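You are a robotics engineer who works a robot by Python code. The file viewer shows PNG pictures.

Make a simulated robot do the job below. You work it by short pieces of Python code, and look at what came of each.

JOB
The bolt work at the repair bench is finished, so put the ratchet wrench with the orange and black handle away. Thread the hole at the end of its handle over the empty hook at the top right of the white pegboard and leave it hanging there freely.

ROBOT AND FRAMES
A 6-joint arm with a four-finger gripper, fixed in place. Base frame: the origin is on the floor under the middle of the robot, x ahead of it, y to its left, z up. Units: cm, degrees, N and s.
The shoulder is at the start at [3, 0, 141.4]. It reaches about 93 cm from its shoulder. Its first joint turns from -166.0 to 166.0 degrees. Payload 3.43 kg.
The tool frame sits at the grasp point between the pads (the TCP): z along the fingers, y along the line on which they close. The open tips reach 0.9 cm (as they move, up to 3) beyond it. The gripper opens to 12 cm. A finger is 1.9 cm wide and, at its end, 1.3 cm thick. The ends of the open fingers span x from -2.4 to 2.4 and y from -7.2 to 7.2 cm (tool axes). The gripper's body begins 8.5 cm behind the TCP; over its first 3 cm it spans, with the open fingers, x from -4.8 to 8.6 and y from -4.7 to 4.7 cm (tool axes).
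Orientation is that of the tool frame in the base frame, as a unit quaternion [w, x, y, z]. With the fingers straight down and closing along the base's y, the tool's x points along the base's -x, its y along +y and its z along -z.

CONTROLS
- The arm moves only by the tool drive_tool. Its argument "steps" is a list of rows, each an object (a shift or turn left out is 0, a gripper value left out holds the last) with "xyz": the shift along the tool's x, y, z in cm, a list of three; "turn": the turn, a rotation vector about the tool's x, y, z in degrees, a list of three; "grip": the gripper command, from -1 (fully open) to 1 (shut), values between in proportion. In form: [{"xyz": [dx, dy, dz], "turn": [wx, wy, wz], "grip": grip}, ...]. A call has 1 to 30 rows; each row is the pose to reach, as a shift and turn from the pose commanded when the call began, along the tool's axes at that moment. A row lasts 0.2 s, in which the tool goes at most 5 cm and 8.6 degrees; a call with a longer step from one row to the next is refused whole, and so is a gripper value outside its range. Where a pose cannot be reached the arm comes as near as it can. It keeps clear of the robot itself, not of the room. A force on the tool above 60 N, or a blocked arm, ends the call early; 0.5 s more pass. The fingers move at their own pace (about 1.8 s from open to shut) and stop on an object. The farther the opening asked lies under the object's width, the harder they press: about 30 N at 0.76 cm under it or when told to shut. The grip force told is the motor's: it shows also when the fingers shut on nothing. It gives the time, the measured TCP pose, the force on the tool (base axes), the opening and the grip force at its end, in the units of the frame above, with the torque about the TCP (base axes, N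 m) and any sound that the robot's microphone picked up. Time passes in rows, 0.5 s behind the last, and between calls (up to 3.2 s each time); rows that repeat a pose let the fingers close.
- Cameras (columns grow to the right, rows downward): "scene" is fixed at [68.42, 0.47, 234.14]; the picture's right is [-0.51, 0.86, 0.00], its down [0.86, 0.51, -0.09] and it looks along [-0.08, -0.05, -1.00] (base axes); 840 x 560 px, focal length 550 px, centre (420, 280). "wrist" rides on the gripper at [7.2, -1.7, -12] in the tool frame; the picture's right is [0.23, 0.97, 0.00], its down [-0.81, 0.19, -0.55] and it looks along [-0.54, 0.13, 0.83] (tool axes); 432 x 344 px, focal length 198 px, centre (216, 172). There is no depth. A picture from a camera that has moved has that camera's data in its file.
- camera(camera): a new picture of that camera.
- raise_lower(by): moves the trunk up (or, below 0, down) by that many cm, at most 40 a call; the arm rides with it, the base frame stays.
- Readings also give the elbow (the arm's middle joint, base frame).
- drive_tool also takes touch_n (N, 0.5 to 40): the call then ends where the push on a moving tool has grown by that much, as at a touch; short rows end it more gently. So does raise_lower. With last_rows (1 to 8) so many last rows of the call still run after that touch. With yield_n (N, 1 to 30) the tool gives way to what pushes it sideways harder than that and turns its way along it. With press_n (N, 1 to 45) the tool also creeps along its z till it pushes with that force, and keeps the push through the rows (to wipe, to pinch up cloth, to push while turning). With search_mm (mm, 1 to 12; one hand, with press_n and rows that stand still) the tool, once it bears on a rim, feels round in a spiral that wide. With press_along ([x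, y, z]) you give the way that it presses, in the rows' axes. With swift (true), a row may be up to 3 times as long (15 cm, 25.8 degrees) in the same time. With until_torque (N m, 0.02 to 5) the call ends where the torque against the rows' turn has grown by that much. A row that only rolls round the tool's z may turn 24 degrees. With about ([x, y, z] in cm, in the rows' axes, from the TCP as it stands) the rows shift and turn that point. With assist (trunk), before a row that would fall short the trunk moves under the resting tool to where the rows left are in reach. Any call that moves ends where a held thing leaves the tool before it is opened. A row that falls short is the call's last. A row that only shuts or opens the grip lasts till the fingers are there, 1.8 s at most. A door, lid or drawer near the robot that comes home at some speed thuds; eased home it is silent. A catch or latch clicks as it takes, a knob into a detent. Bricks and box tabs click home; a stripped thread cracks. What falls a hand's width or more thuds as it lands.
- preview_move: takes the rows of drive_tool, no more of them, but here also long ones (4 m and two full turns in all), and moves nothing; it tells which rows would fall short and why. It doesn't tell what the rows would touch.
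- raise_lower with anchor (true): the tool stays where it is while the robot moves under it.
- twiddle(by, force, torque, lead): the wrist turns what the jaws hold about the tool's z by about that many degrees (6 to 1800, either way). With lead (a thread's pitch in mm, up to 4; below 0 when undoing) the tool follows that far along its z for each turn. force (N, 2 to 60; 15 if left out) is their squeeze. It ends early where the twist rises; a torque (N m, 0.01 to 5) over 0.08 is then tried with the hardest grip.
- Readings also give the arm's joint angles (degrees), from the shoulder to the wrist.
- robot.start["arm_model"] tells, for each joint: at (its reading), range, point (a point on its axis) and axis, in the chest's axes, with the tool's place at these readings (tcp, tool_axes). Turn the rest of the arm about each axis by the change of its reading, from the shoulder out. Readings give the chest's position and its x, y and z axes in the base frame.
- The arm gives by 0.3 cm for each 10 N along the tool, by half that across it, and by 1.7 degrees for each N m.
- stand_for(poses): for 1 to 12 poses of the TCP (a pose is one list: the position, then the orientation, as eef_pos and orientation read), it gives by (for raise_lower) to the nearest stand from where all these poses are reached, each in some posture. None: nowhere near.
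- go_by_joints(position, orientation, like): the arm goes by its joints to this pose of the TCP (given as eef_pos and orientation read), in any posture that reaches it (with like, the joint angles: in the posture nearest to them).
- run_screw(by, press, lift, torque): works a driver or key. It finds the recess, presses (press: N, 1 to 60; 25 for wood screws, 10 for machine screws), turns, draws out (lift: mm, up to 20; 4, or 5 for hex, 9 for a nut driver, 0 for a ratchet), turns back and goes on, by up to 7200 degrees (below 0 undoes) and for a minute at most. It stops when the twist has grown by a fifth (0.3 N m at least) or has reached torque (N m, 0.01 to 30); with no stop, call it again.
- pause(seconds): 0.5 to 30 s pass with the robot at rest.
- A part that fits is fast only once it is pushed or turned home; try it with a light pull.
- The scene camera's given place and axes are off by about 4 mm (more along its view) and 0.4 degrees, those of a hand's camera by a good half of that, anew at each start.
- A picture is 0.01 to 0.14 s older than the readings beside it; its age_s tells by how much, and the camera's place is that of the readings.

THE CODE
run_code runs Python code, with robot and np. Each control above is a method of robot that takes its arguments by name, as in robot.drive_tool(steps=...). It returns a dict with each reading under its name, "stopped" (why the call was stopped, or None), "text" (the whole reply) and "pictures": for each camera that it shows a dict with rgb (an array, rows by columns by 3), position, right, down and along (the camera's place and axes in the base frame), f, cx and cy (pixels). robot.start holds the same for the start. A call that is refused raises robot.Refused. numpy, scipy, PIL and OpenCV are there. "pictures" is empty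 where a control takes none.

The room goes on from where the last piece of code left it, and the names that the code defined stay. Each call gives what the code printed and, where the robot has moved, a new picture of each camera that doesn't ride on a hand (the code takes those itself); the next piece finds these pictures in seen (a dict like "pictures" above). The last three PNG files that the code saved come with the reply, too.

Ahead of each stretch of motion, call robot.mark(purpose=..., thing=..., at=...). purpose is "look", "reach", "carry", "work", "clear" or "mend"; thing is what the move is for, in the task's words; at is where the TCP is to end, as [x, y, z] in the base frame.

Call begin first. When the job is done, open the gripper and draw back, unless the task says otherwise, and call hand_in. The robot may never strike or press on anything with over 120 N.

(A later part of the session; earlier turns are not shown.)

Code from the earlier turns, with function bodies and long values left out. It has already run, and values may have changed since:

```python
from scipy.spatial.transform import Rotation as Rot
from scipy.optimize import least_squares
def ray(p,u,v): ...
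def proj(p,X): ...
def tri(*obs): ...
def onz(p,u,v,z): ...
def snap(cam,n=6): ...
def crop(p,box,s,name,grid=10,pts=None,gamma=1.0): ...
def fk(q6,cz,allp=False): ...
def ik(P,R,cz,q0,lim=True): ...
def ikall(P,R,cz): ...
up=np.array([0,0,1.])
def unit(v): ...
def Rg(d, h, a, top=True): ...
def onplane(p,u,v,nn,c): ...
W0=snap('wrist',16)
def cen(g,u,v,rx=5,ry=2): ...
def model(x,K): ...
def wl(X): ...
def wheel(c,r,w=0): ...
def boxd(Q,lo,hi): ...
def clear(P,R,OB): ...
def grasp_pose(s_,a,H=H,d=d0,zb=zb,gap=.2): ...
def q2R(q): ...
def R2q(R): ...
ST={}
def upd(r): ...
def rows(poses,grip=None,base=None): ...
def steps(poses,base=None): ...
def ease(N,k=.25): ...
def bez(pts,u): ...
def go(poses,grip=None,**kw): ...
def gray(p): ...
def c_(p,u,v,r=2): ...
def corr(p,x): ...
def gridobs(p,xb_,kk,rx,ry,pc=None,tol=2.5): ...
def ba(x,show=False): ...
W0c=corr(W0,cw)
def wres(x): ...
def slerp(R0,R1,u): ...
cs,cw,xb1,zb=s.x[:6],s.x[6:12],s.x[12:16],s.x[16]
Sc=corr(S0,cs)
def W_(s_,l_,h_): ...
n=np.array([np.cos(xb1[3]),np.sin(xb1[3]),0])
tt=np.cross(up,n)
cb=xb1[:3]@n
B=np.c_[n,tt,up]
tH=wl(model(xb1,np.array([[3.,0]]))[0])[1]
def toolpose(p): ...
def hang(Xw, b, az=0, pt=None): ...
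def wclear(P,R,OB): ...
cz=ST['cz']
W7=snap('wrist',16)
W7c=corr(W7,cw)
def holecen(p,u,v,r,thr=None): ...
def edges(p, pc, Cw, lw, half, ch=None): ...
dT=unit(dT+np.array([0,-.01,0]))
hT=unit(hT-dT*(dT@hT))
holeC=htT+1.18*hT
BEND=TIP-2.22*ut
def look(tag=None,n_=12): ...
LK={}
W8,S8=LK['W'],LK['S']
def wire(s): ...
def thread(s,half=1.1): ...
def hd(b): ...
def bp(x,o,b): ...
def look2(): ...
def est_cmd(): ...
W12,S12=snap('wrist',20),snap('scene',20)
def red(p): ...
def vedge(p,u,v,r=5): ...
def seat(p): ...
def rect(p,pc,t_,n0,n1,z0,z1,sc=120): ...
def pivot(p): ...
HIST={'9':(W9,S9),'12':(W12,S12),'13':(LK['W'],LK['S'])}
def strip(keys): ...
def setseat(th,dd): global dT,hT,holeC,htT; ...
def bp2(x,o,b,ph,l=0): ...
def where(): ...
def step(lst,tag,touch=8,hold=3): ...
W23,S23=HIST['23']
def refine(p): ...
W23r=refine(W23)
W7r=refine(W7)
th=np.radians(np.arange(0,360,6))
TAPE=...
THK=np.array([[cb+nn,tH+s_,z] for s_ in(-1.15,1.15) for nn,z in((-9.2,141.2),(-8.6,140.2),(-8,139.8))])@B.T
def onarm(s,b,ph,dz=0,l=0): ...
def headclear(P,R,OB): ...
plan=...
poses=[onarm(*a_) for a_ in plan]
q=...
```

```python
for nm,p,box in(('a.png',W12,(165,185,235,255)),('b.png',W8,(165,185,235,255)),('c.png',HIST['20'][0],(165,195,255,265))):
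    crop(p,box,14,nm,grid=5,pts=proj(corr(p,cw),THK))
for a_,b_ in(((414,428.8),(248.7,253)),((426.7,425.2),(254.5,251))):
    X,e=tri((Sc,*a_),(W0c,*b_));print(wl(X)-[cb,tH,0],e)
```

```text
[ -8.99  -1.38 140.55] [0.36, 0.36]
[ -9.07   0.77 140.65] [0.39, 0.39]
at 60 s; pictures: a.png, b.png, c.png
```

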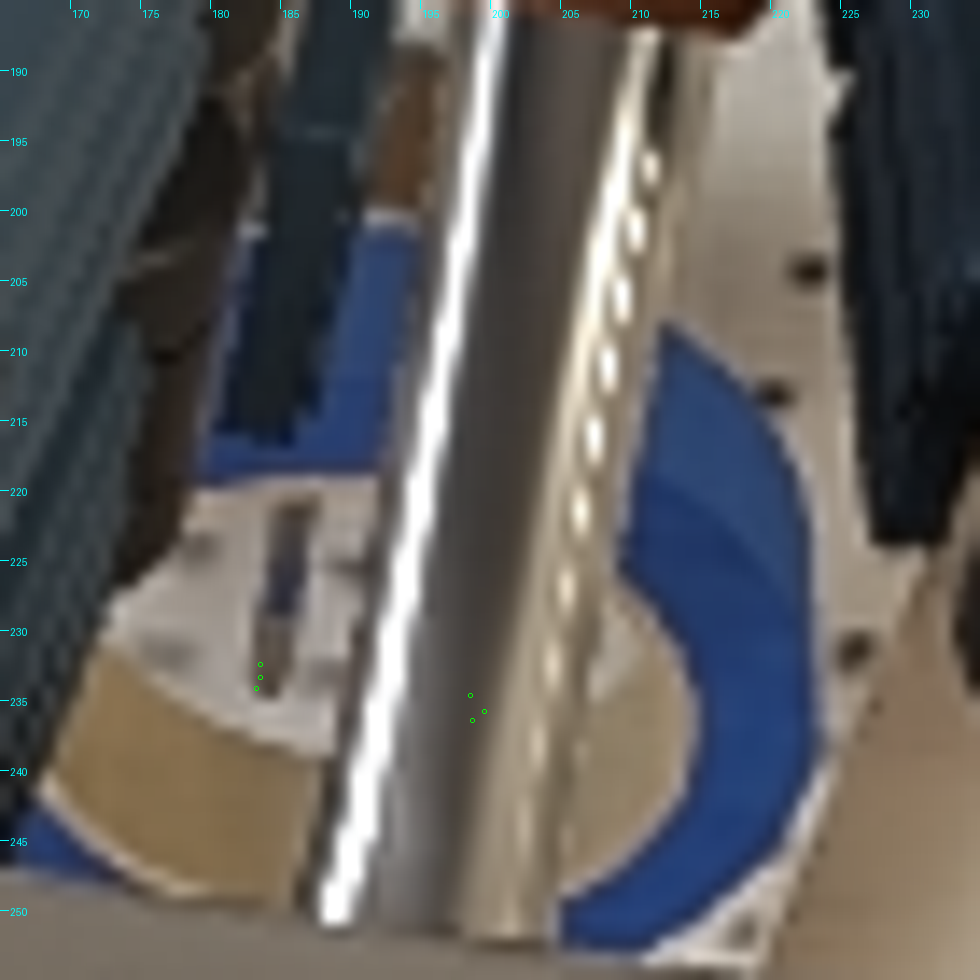

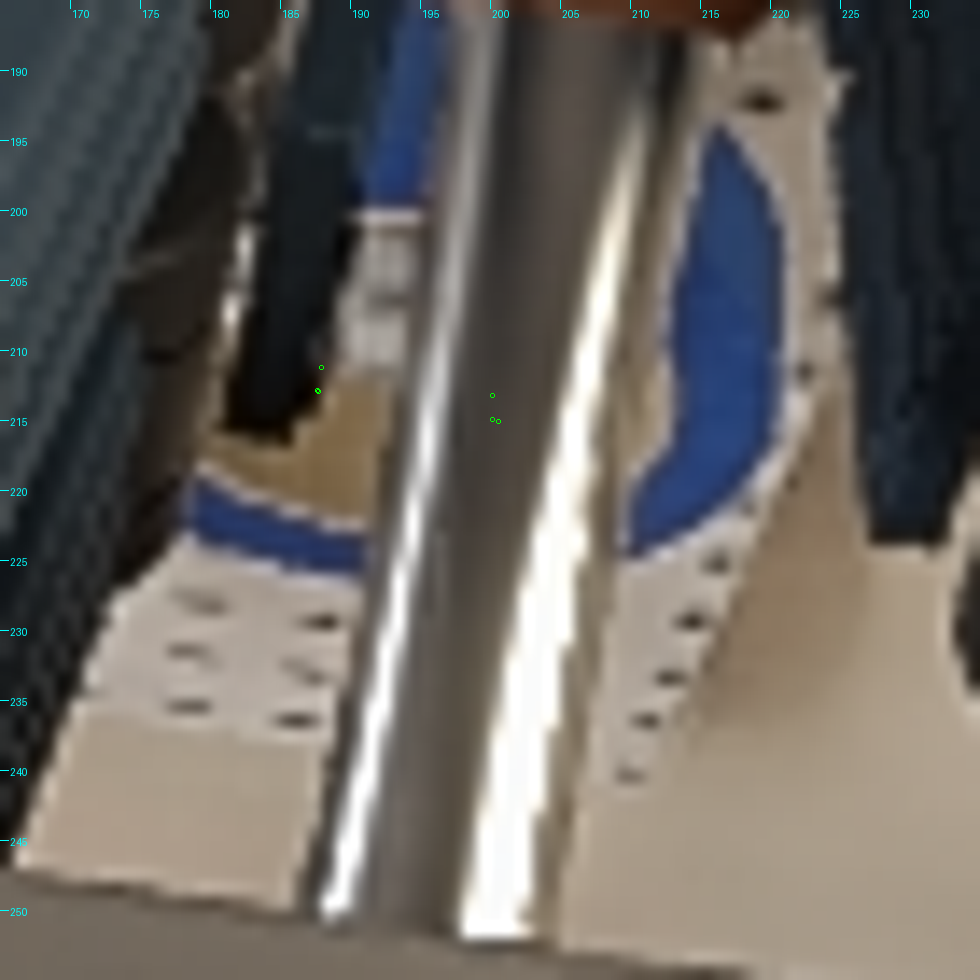

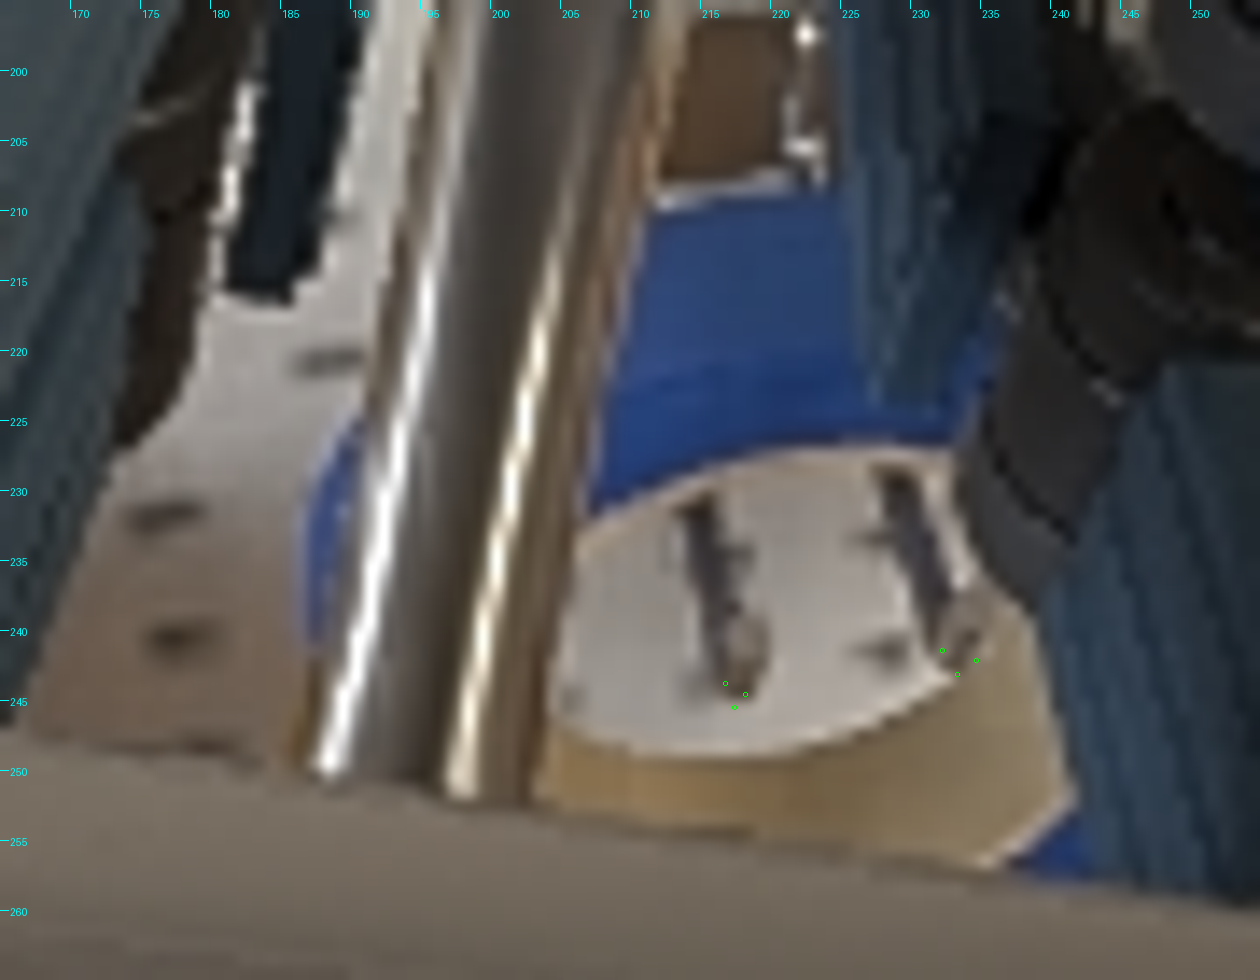

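```python
W20c=corr(HIST['20'][0],cw)
tips=[]
for a_,b_ in(((414,428.8),(234,239)),((426.7,425.2),(218.3,240.6))):
    X,e=tri((Sc,*a_),(W20c,*b_));print(wl(X)-[cb,tH,0],e);tips.append(X)
print(wl(tri((Sc,426.7,425.2),(corr(W12,cw),184.3,230))[0])-[cb,tH,0])
# the block on the hand's -x side, seen at the start
Ps,Rs=toolpose(W0)
for uv_ in((420,13),(443,26),(453,14),(419.5,30.5),(442.5,44)):
    print(uv_,Rs.T@(onplane(Sc,*uv_,Rs[:,0],Rs[:,0]@Ps-4.8)-Ps))
THK=np.array([x+B@np.array([.43,0,-.9])*l for x in tips for l in(0,.5,1,2)])
def onarm(s,b,ph,az=0,dz=0,l=0):
    c=B@(BEND+np.array([s,.08+l,.28-.0664*(s+.12)+dz]));P,R=hang(wl(c),b,az)
    Rm=Rot.from_rotvec(R@hT*np.radians(ph)).as_matrix();return c+Rm@(P-c),Rm@R
for a_ in((5.35,1.5,17),(5.8,0,17),(5.8,0,10),(5.8,2,10),(5.8,3,10),(5.8,0,0),(5.8,2,0),(5.8,3,0),(5.8,3,0,-5)):
    P,R=onarm(*a_);print(a_,[(R.T@(x-P)) for x in tips],round(headclear(P,R,TAPE),2),ik(P,R,cz,ST['q']))
```

```text
[ -9.06  -1.02 141.72] [0.03, 0.03]
[ -9.15   1.16 141.98] [0.02, 0.02]
[ -9.13   1.16 141.89]
(420, 13) [ -4.8   -1.42 -13.57]
(443, 26) [ -4.8    1.28 -13.63]
(453, 14) [ -4.8    2.23 -16.56]
(419.5, 30.5) [ -4.8   -1.47 -10.28]
(442.5, 44) [ -4.8    1.39 -10.26]
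(5.35, 1.5, 17) [array([-5.59,  6.5 , -9.08]), array([-5.86,  4.34, -9.38])] 1.64 (array([  -2.01,   60.81,   55.13,  -27.23,  -67.49, -128.49]), np.float64(4.3624506818326985e-14))
(5.8, 0, 17) [array([-4.86,  6.43, -9.69]), array([-5.13,  4.27, -9.99])] 2.04 (array([  -2.63,   63.04,   51.69,  -26.02,  -67.33, -128.56]), np.float64(2.0749727346402273e-13))
(5.8, 0, 10) [array([ -5.41,   4.26, -10.09]), array([ -5.47,   2.07, -10.22])] 1.34 (array([  -0.9 ,   68.73,   41.04,  -31.28,  -67.06, -128.8 ]), np.float64(6.776502094215984e-14))
(5.8, 2, 10) [array([-6.  ,  4.32, -9.72]), array([-6.07,  2.13, -9.87])] 0.71 (array([  -0.43,   66.41,   44.41,  -32.83,  -66.72, -128.62]), np.float64(7.573699690191275e-11))
(5.8, 3, 10) [array([-6.3 ,  4.34, -9.54]), array([-6.36,  2.15, -9.68])] 0.4 (array([  -0.2 ,   65.33,   45.89,  -33.63,  -66.44, -128.47]), np.float64(9.630361368144722e-12))
(5.8, 0, 0) [array([ -5.83,   1.06, -10.35]), array([ -5.59,  -1.12, -10.25])] 1.34 (array([   1.37,   82.68,   12.44,  -40.98,  -60.79, -123.29]), np.float64(0.5840528150529831))
(5.8, 2, 0) [array([ -6.43,   1.07, -10.  ]), array([-6.19, -1.11, -9.9 ])] 0.71 (array([   1.91,   82.07,   12.44,  -43.44,  -60.06, -121.4 ]), np.float64(0.1616457391399426))
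(5.8, 3, 0) [array([-6.72,  1.08, -9.81]), array([-6.48, -1.1 , -9.72])] 0.39 (array([   2.17,   79.68,   16.74,  -43.81,  -61.25, -122.2 ]), np.float64(1.979141550230214e-11))
(5.8, 3, 0, -5) [array([-6.79,  1.73, -9.71]), array([-6.44, -0.44, -9.78])] 0.28 (array([   0.93,   70.15,   36.51,  -36.83,  -65.1 , -134.85]), np.float64(1.351335840383455e-13))
at 60 s; pictures: none, as the robot has not moved
```

```python
plan=[(.75,18.5,9.5),(.95,15.5,12),(1.25,12.5,14.5),(1.65,10,16),(2.15,8,17),(2.7,6.5,17),(3.25,5,17),(3.8,4.2,17),(4.3,3.6,17),(4.75,3.2,17),(5.1,2.8,16.7),(5.35,2.5,16.5)]
poses=[onarm(*a_) for a_ in plan];poses+=[poses[-1]]
robot.mark(purpose='carry',thing='ratchet wrench along the hook',at=onarm(5.8,2,0,-4)[0].tolist())
r=go(poses,touch_n=5)
ST['cmd']=None if r['stopped'] else poses[-1]
def look3(tag):
    W=snap('wrist',12);S=snap('scene',12);LK.update(W=W,S=S);HIST[tag]=(W,S)
    P,R=toolpose(W);print('cam: centre rel bend',wl(P+R@holeC)-BEND);LK['piv']=pivot(W)
    crop(W,(100,20,340,270),5,'a.png',grid=10,gamma=.8);crop(S,(380,410,500,540),9,'b.png',grid=10,gamma=.8,pts=proj(Sc,np.array([P+R@holeC,P+R@(holeC-17.06*dT)])))
where();look3('24')
```

```text
time_s: 63.4
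eef_pos: [83.52, 13.28, 153.13]
orientation: [-0.403, 0.463, 0.05, 0.787]
wrist_force: [1.1, 0.1, -2.2]
moment: [-0.11, 0.02, -0.01]
width: 2.26
grip_force: 30.0
joint angles: [-1.9, 60.4, 0.0, 55.6, -27.7, -67.4, -128.5]
elbow: [35.43, 1.14, 150.15]
joints allow a turn about the tool's z of: [300.0, -40.0]
trunk travel left (down, up): [-27.1, 16.9]
chest position: [-0.04, -0.09, 135.88]
chest axes: [[1.0, 0.0, -0.0003], [0.0, 1.0, -0.0001], [0.0003, 0.0001, 1.0]]
err [-0.03  0.02 -0.03] [ 0.54 -0.23 -0.01]
x -5.35 o -0.14 t -0.05 b 2.0 yaw -0.0| Fh 0.8 Fd 0.0 Ft -0.7 | couple h,d,t [-0.08 -0.01 -0.02]
cam: centre rel bend [ 5.36 -0.   -0.03]
seat [-4.31  0.61 -0.87] pivot -6.7 slide 0.07
at 63 s; pictures: scene, a.png, b.png
```

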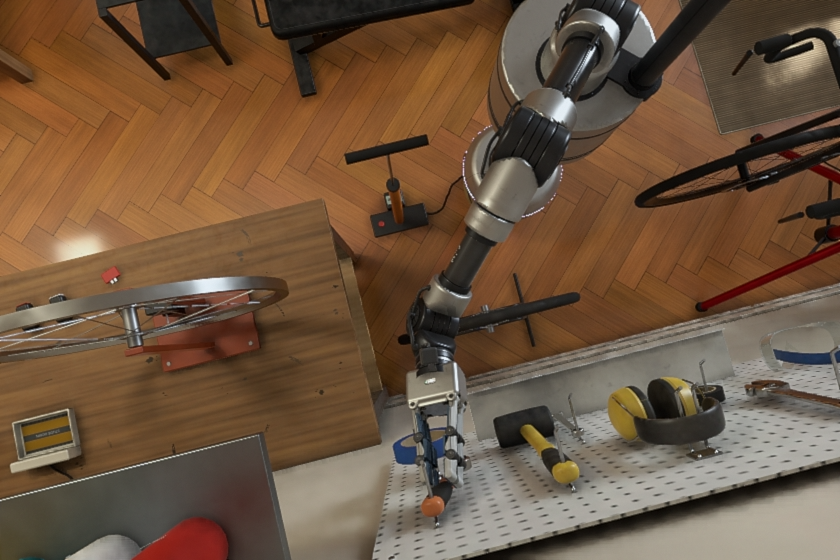

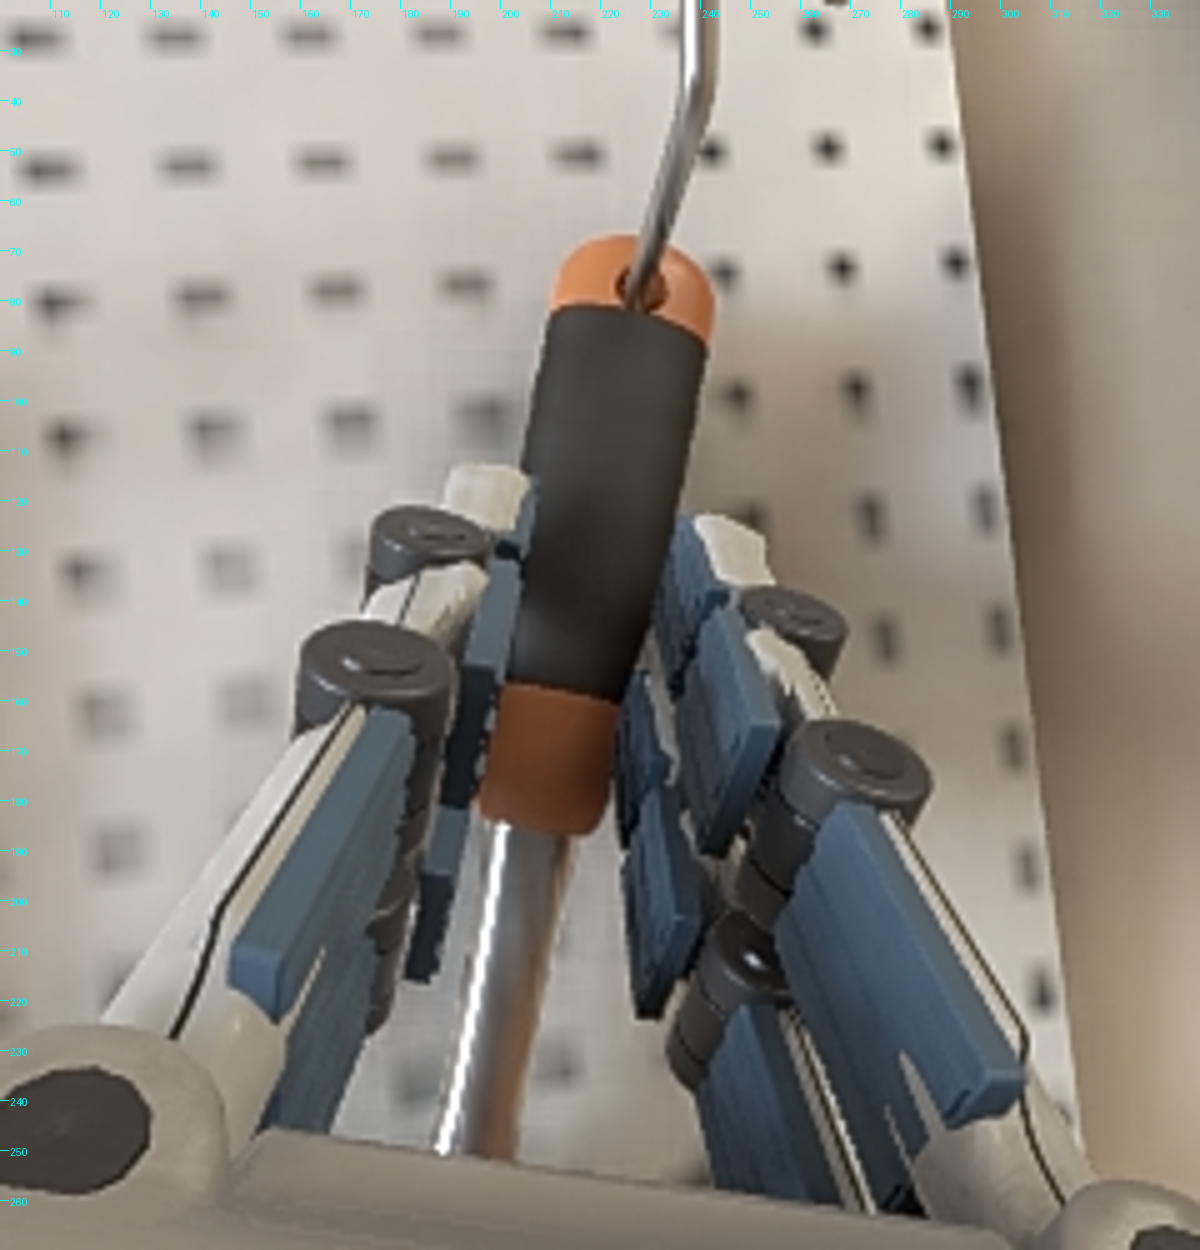

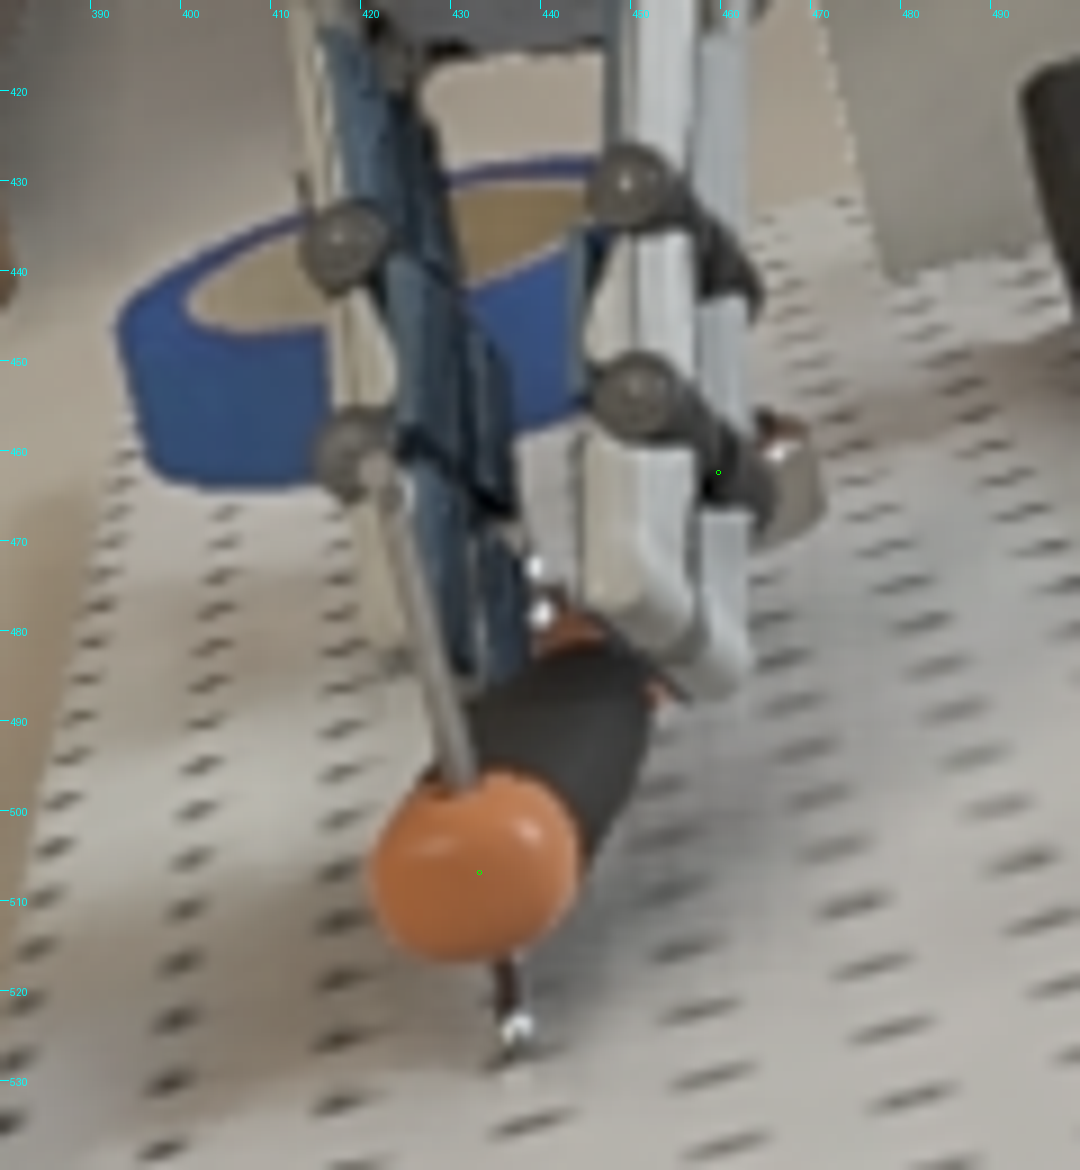

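```python
us=ease(9,.3)
poses=[onarm(5.35+.5*min(1,u*2.5),2.5+.9*u,16.5*(1-u),-3.5*u,dz=-.17*max(0,(u-.6)/.4)) for u in us];poses+=[poses[-1]]*2
q=ST['q']
for P,R in poses[:-2]:
    q,e=ik(P,R,cz,q);print(q.round(),round(e,2),clear(P,R,np.r_[TAPE,THK]),round(headclear(P,R,TAPE),2))
pv=robot.preview_move(steps=rows(poses,None,ST['cmd']));print(pv['text']);assert 'every row is in reach' in pv['text']
r=go(poses,touch_n=5)
ST['cmd']=None if r['stopped'] else poses[-1]
where();look3('25')
```

```text
[  -2.   61.   55.  -29.  -67. -129.] 0.0 [ 3.4   1.39 14.82  2.33] 1.34
[  -1.   62.   53.  -30.  -67. -129.] 0.0 [ 3.52  1.42 14.63  2.19] 0.98
[  -1.   63.   50.  -31.  -67. -130.] 0.0 [ 3.67  1.39 14.39  2.03] 0.62
[  -1.   65.   47.  -32.  -66. -131.] 0.0 [ 3.82  1.46 14.19  1.91] 0.52
[  -0.   66.   44.  -34.  -66. -131.] 0.0 [ 3.97  1.56 14.11  1.93] 0.47
[   0.   68.   41.  -35.  -66. -132.] 0.0 [ 4.    1.6  14.01  1.97] 0.41
[   1.   70.   38.  -37.  -65. -132.] 0.0 [ 3.99  1.61 13.92  2.02] 0.34
[   1.   71.   35.  -38.  -65. -132.] 0.0 [ 3.97  1.6  13.86  2.05] 0.27
[   1.   72.   34.  -39.  -65. -132.] 0.0 [ 3.96  1.59 13.84  2.07] 0.25
every row is in reach
time_s: 65.8
eef_pos: [85.27, 12.21, 152.65]
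orientation: [-0.324, 0.431, 0.163, 0.826]
wrist_force: [0.6, -0.3, -3.0]
mean force: [0.7, -0.32, -2.17]
moment: [-0.05, 0.03, 0.0]
width: 2.26
grip_force: 30.4
joint angles: [1.2, 71.9, 0.0, 33.3, -38.3, -64.9, -132.3]
elbow: [37.87, -0.66, 143.35]
joints allow a turn about the tool's z of: [300.0, -40.0]
trunk travel left (down, up): [-27.1, 16.9]
chest position: [-0.07, -0.1, 135.88]
chest axes: [[1.0, 0.0, 0.0], [0.0, 1.0, 0.0], [0.0, 0.0, 1.0]]
err [ 0.08  0.06 -0.06] [ 0.37 -0.24 -0.01]
x -5.98 o -0.24 t -0.09 b 3.0 yaw -3.5| Fh 0.3 Fd 0.0 Ft -0.7 | couple h,d,t [-0.07  0.02 -0.01]
cam: centre rel bend [ 5.8   0.03 -0.37]
seat [-4.31  0.59  0.25] pivot -6.6 slide 0.07
at 66 s; pictures: scene, a.png, b.png
```

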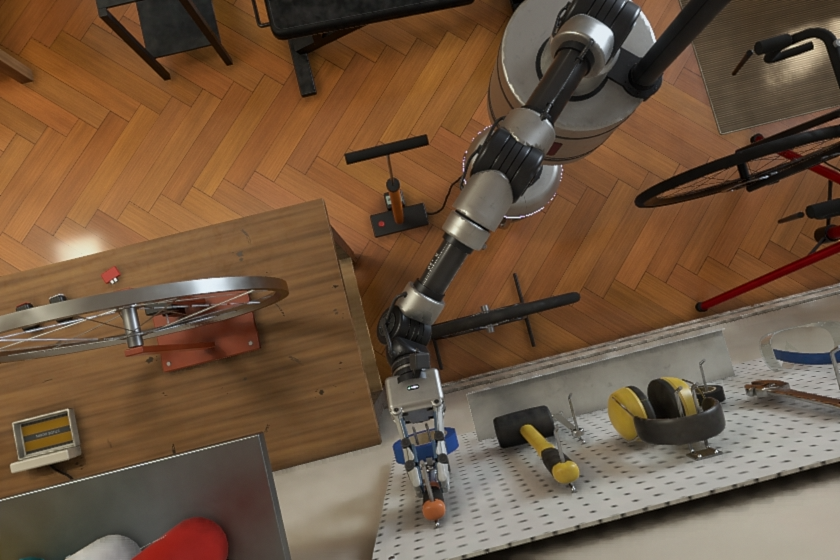

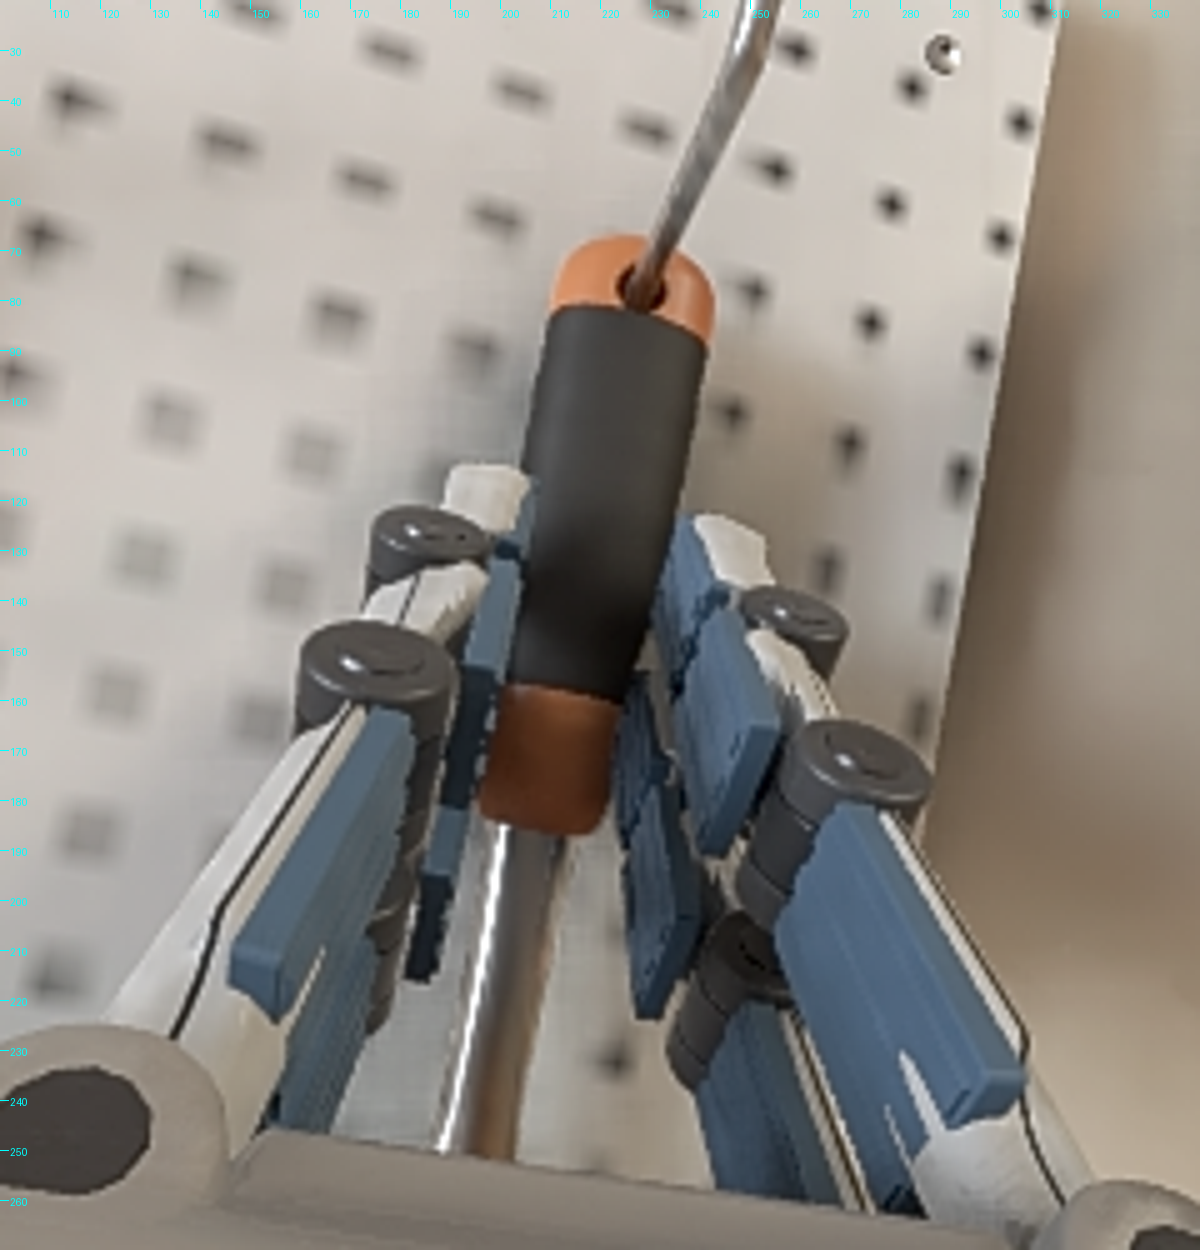

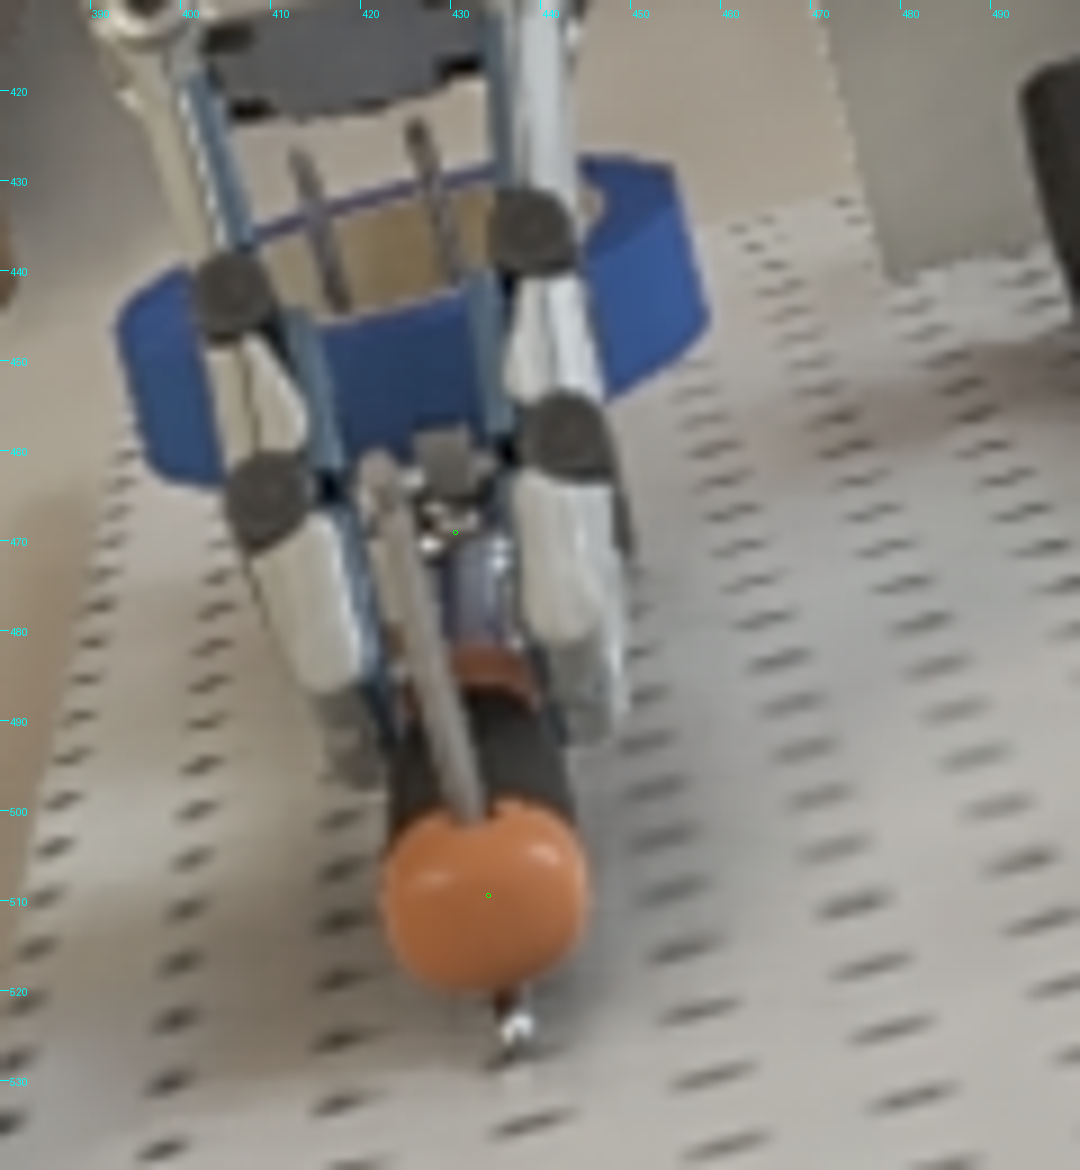

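```python
poses=[onarm(5.97,3.2,0,-3.5,dz=-.22),onarm(6.02,3.2,0,-3.5,dz=-.3)];poses+=[poses[-1]]*2
r=go(poses,touch_n=5)
ST['cmd']=None if r['stopped'] else poses[-1]
where();look3('26')
```

```text
time_s: 66.8
eef_pos: [85.28, 12.29, 152.79]
orientation: [-0.324, 0.427, 0.16, 0.829]
wrist_force: [0.0, -0.8, -0.8]
mean force: [-0.08, -1.35, -0.56]
moment: [0.05, -0.02, -0.03]
width: 2.26
grip_force: 30.2
joint angles: [0.9, 72.7, 0.0, 32.0, -37.7, -64.8, -132.5]
elbow: [38.03, -0.6, 143.04]
joints allow a turn about the tool's z of: [300.0, -40.0]
trunk travel left (down, up): [-27.1, 16.9]
chest position: [-0.06, -0.12, 135.88]
chest axes: [[1.0, 0.0, 0.0], [0.0, 1.0, 0.0002], [0.0, -0.0002, 1.0]]
err [-0.05 -0.    0.23] [ 0.72 -0.51 -0.19]
x -5.95 o -0.14 t -0.06 b 2.3 yaw -3.7| Fh -1.1 Fd 1.6 Ft -0.9 | couple h,d,t [-0.04 -0.    0.03]
cam: centre rel bend [ 5.86  0.12 -0.35]
seat [-4.31  0.59  0.04] pivot -6.6 slide 0.07
at 67 s; pictures: scene, a.png, b.png
```

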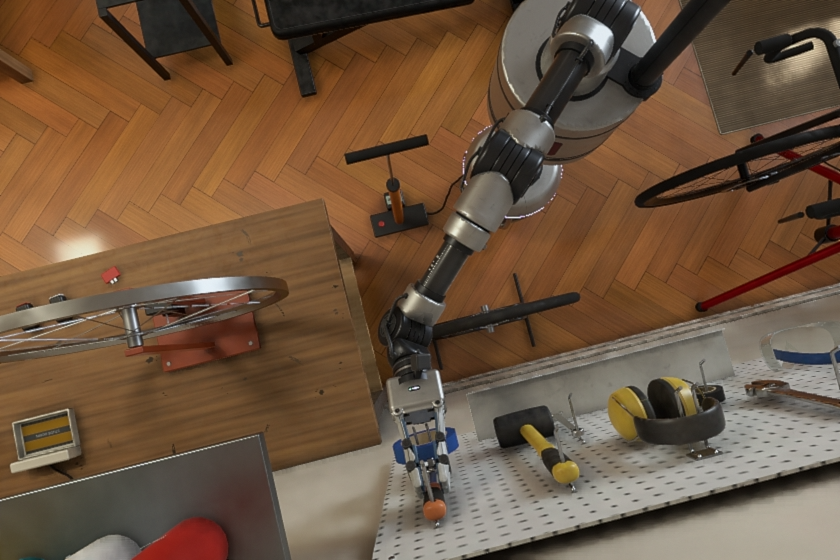

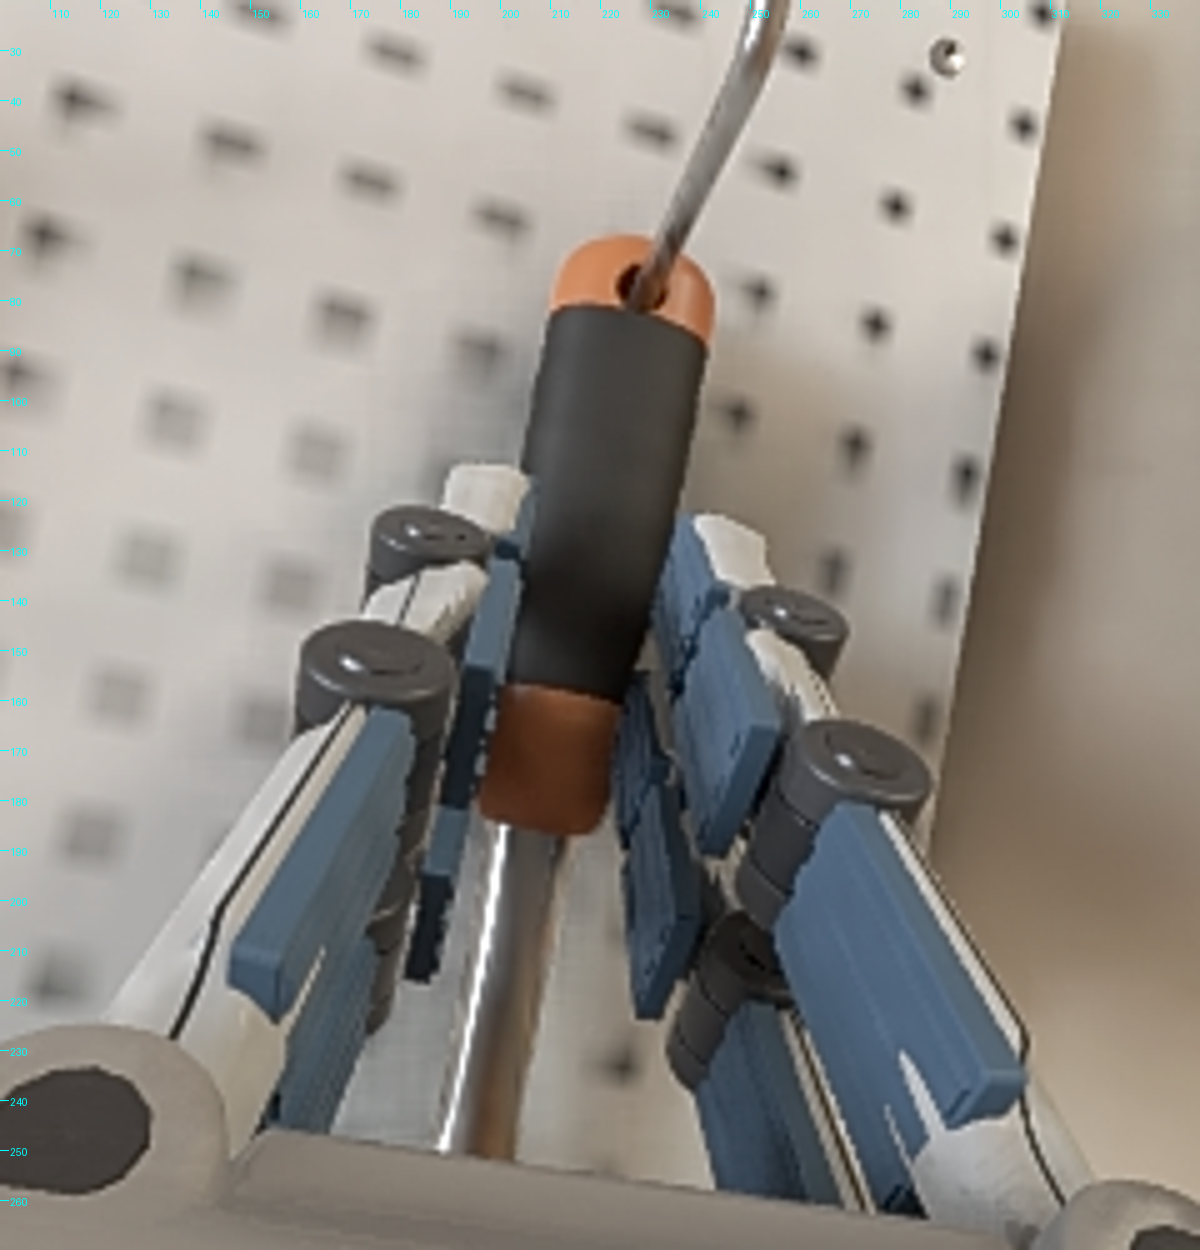

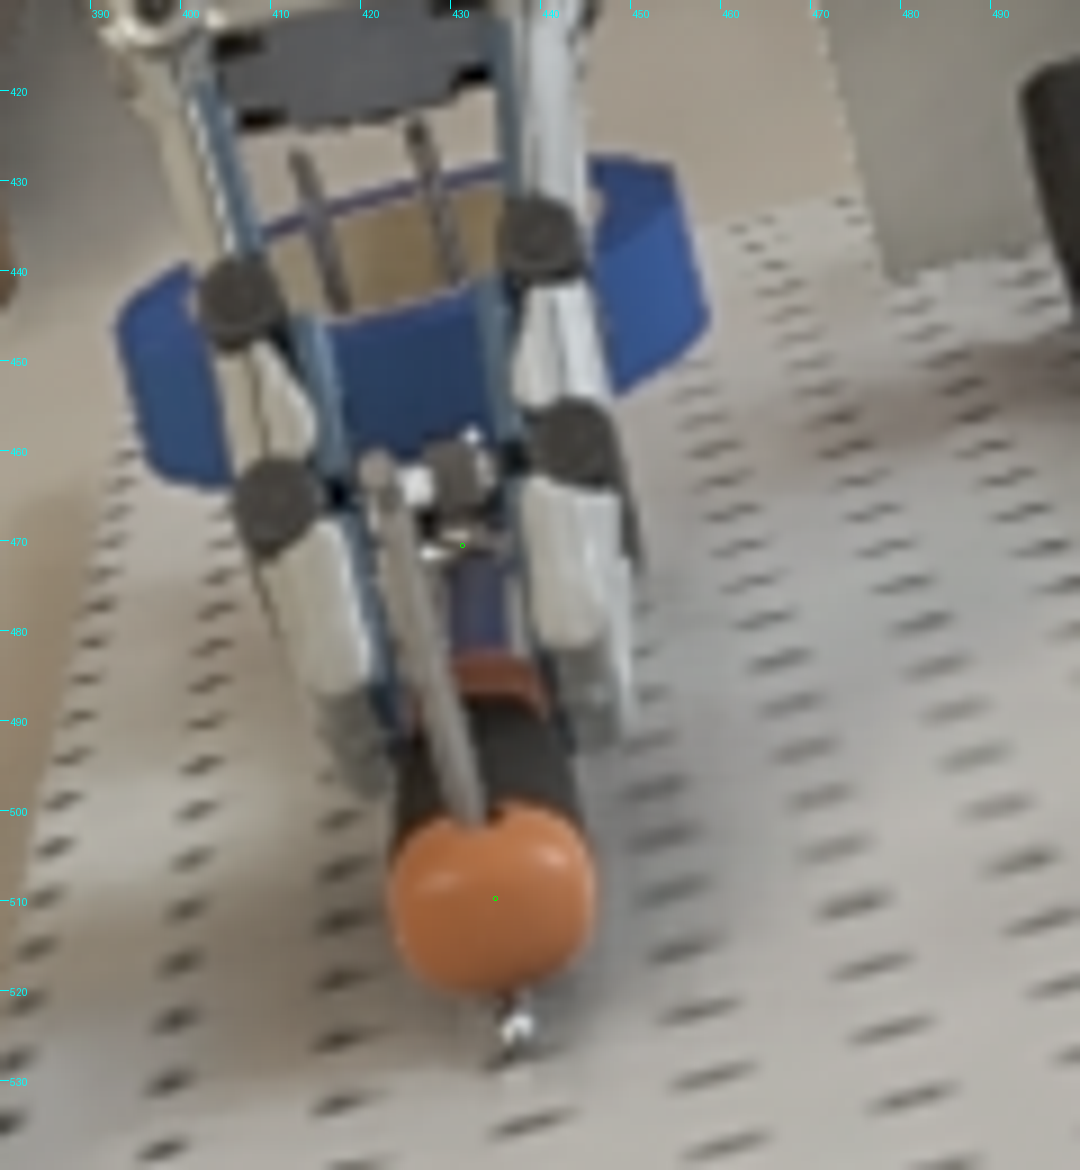

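```python
P0,R0=ST['cmd']
P1=P0-16*n+2*tt+0*up;R1=Rot.from_rotvec(tt*np.radians(20)).as_matrix()@R0
us=ease(10,.35)
ret=[(bez([P0,P0-8*n,P1],u),slerp(R0,R1,max(0,(u-.2)/.8))) for u in us]
HK=np.array([B@(BEND+np.array([s_,0,.2-.066*s_])) for s_ in np.arange(0,7,.5)])
print(np.min([clear(P,R,np.r_[TAPE,THK,HK]) for P,R in ret],0))
poses=[(P0,R0)]+ret
robot.mark(purpose='clear',thing='ratchet wrench',at=P1.tolist())
r=go(poses,[.1]+[.1-1.1*u for u in us]);ST['cmd']=poses[-1]
W=snap('wrist',16);S=snap('scene',16);HIST['27']=(W,S)
crop(W,(100,20,340,270),6,'a.png',grid=10,gamma=.8);crop(S,(385,415,470,535),11,'b.png',grid=10,gamma=.8)
```

```text
[ 3.88  1.59 13.89  2.34]
time_s: 70.1
eef_pos: [72.55, 2.37, 152.42]
orientation: [-0.286, 0.563, 0.223, 0.743]
wrist_force: [-0.4, -1.2, 0.1]
moment: [-0.03, 0.03, 0.02]
width: 12.0
grip_force: 0.1
joint angles: [14.9, 38.5, 0.0, 86.2, -57.8, -74.2, -134.3]
elbow: [27.24, -6.51, 161.16]
joints allow a turn about the tool's z of: [300.0, -30.0]
trunk travel left (down, up): [-27.1, 16.9]
chest position: [-0.09, -0.09, 135.88]
chest axes: [[1.0, 0.0, 0.0001], [0.0, 1.0, -0.0001], [-0.0001, 0.0001, 1.0]]
err [-0.09  0.03 -0.14] [ 0.35 -0.47 -0.03]
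at 70 s; pictures: scene, a.png, b.png
```

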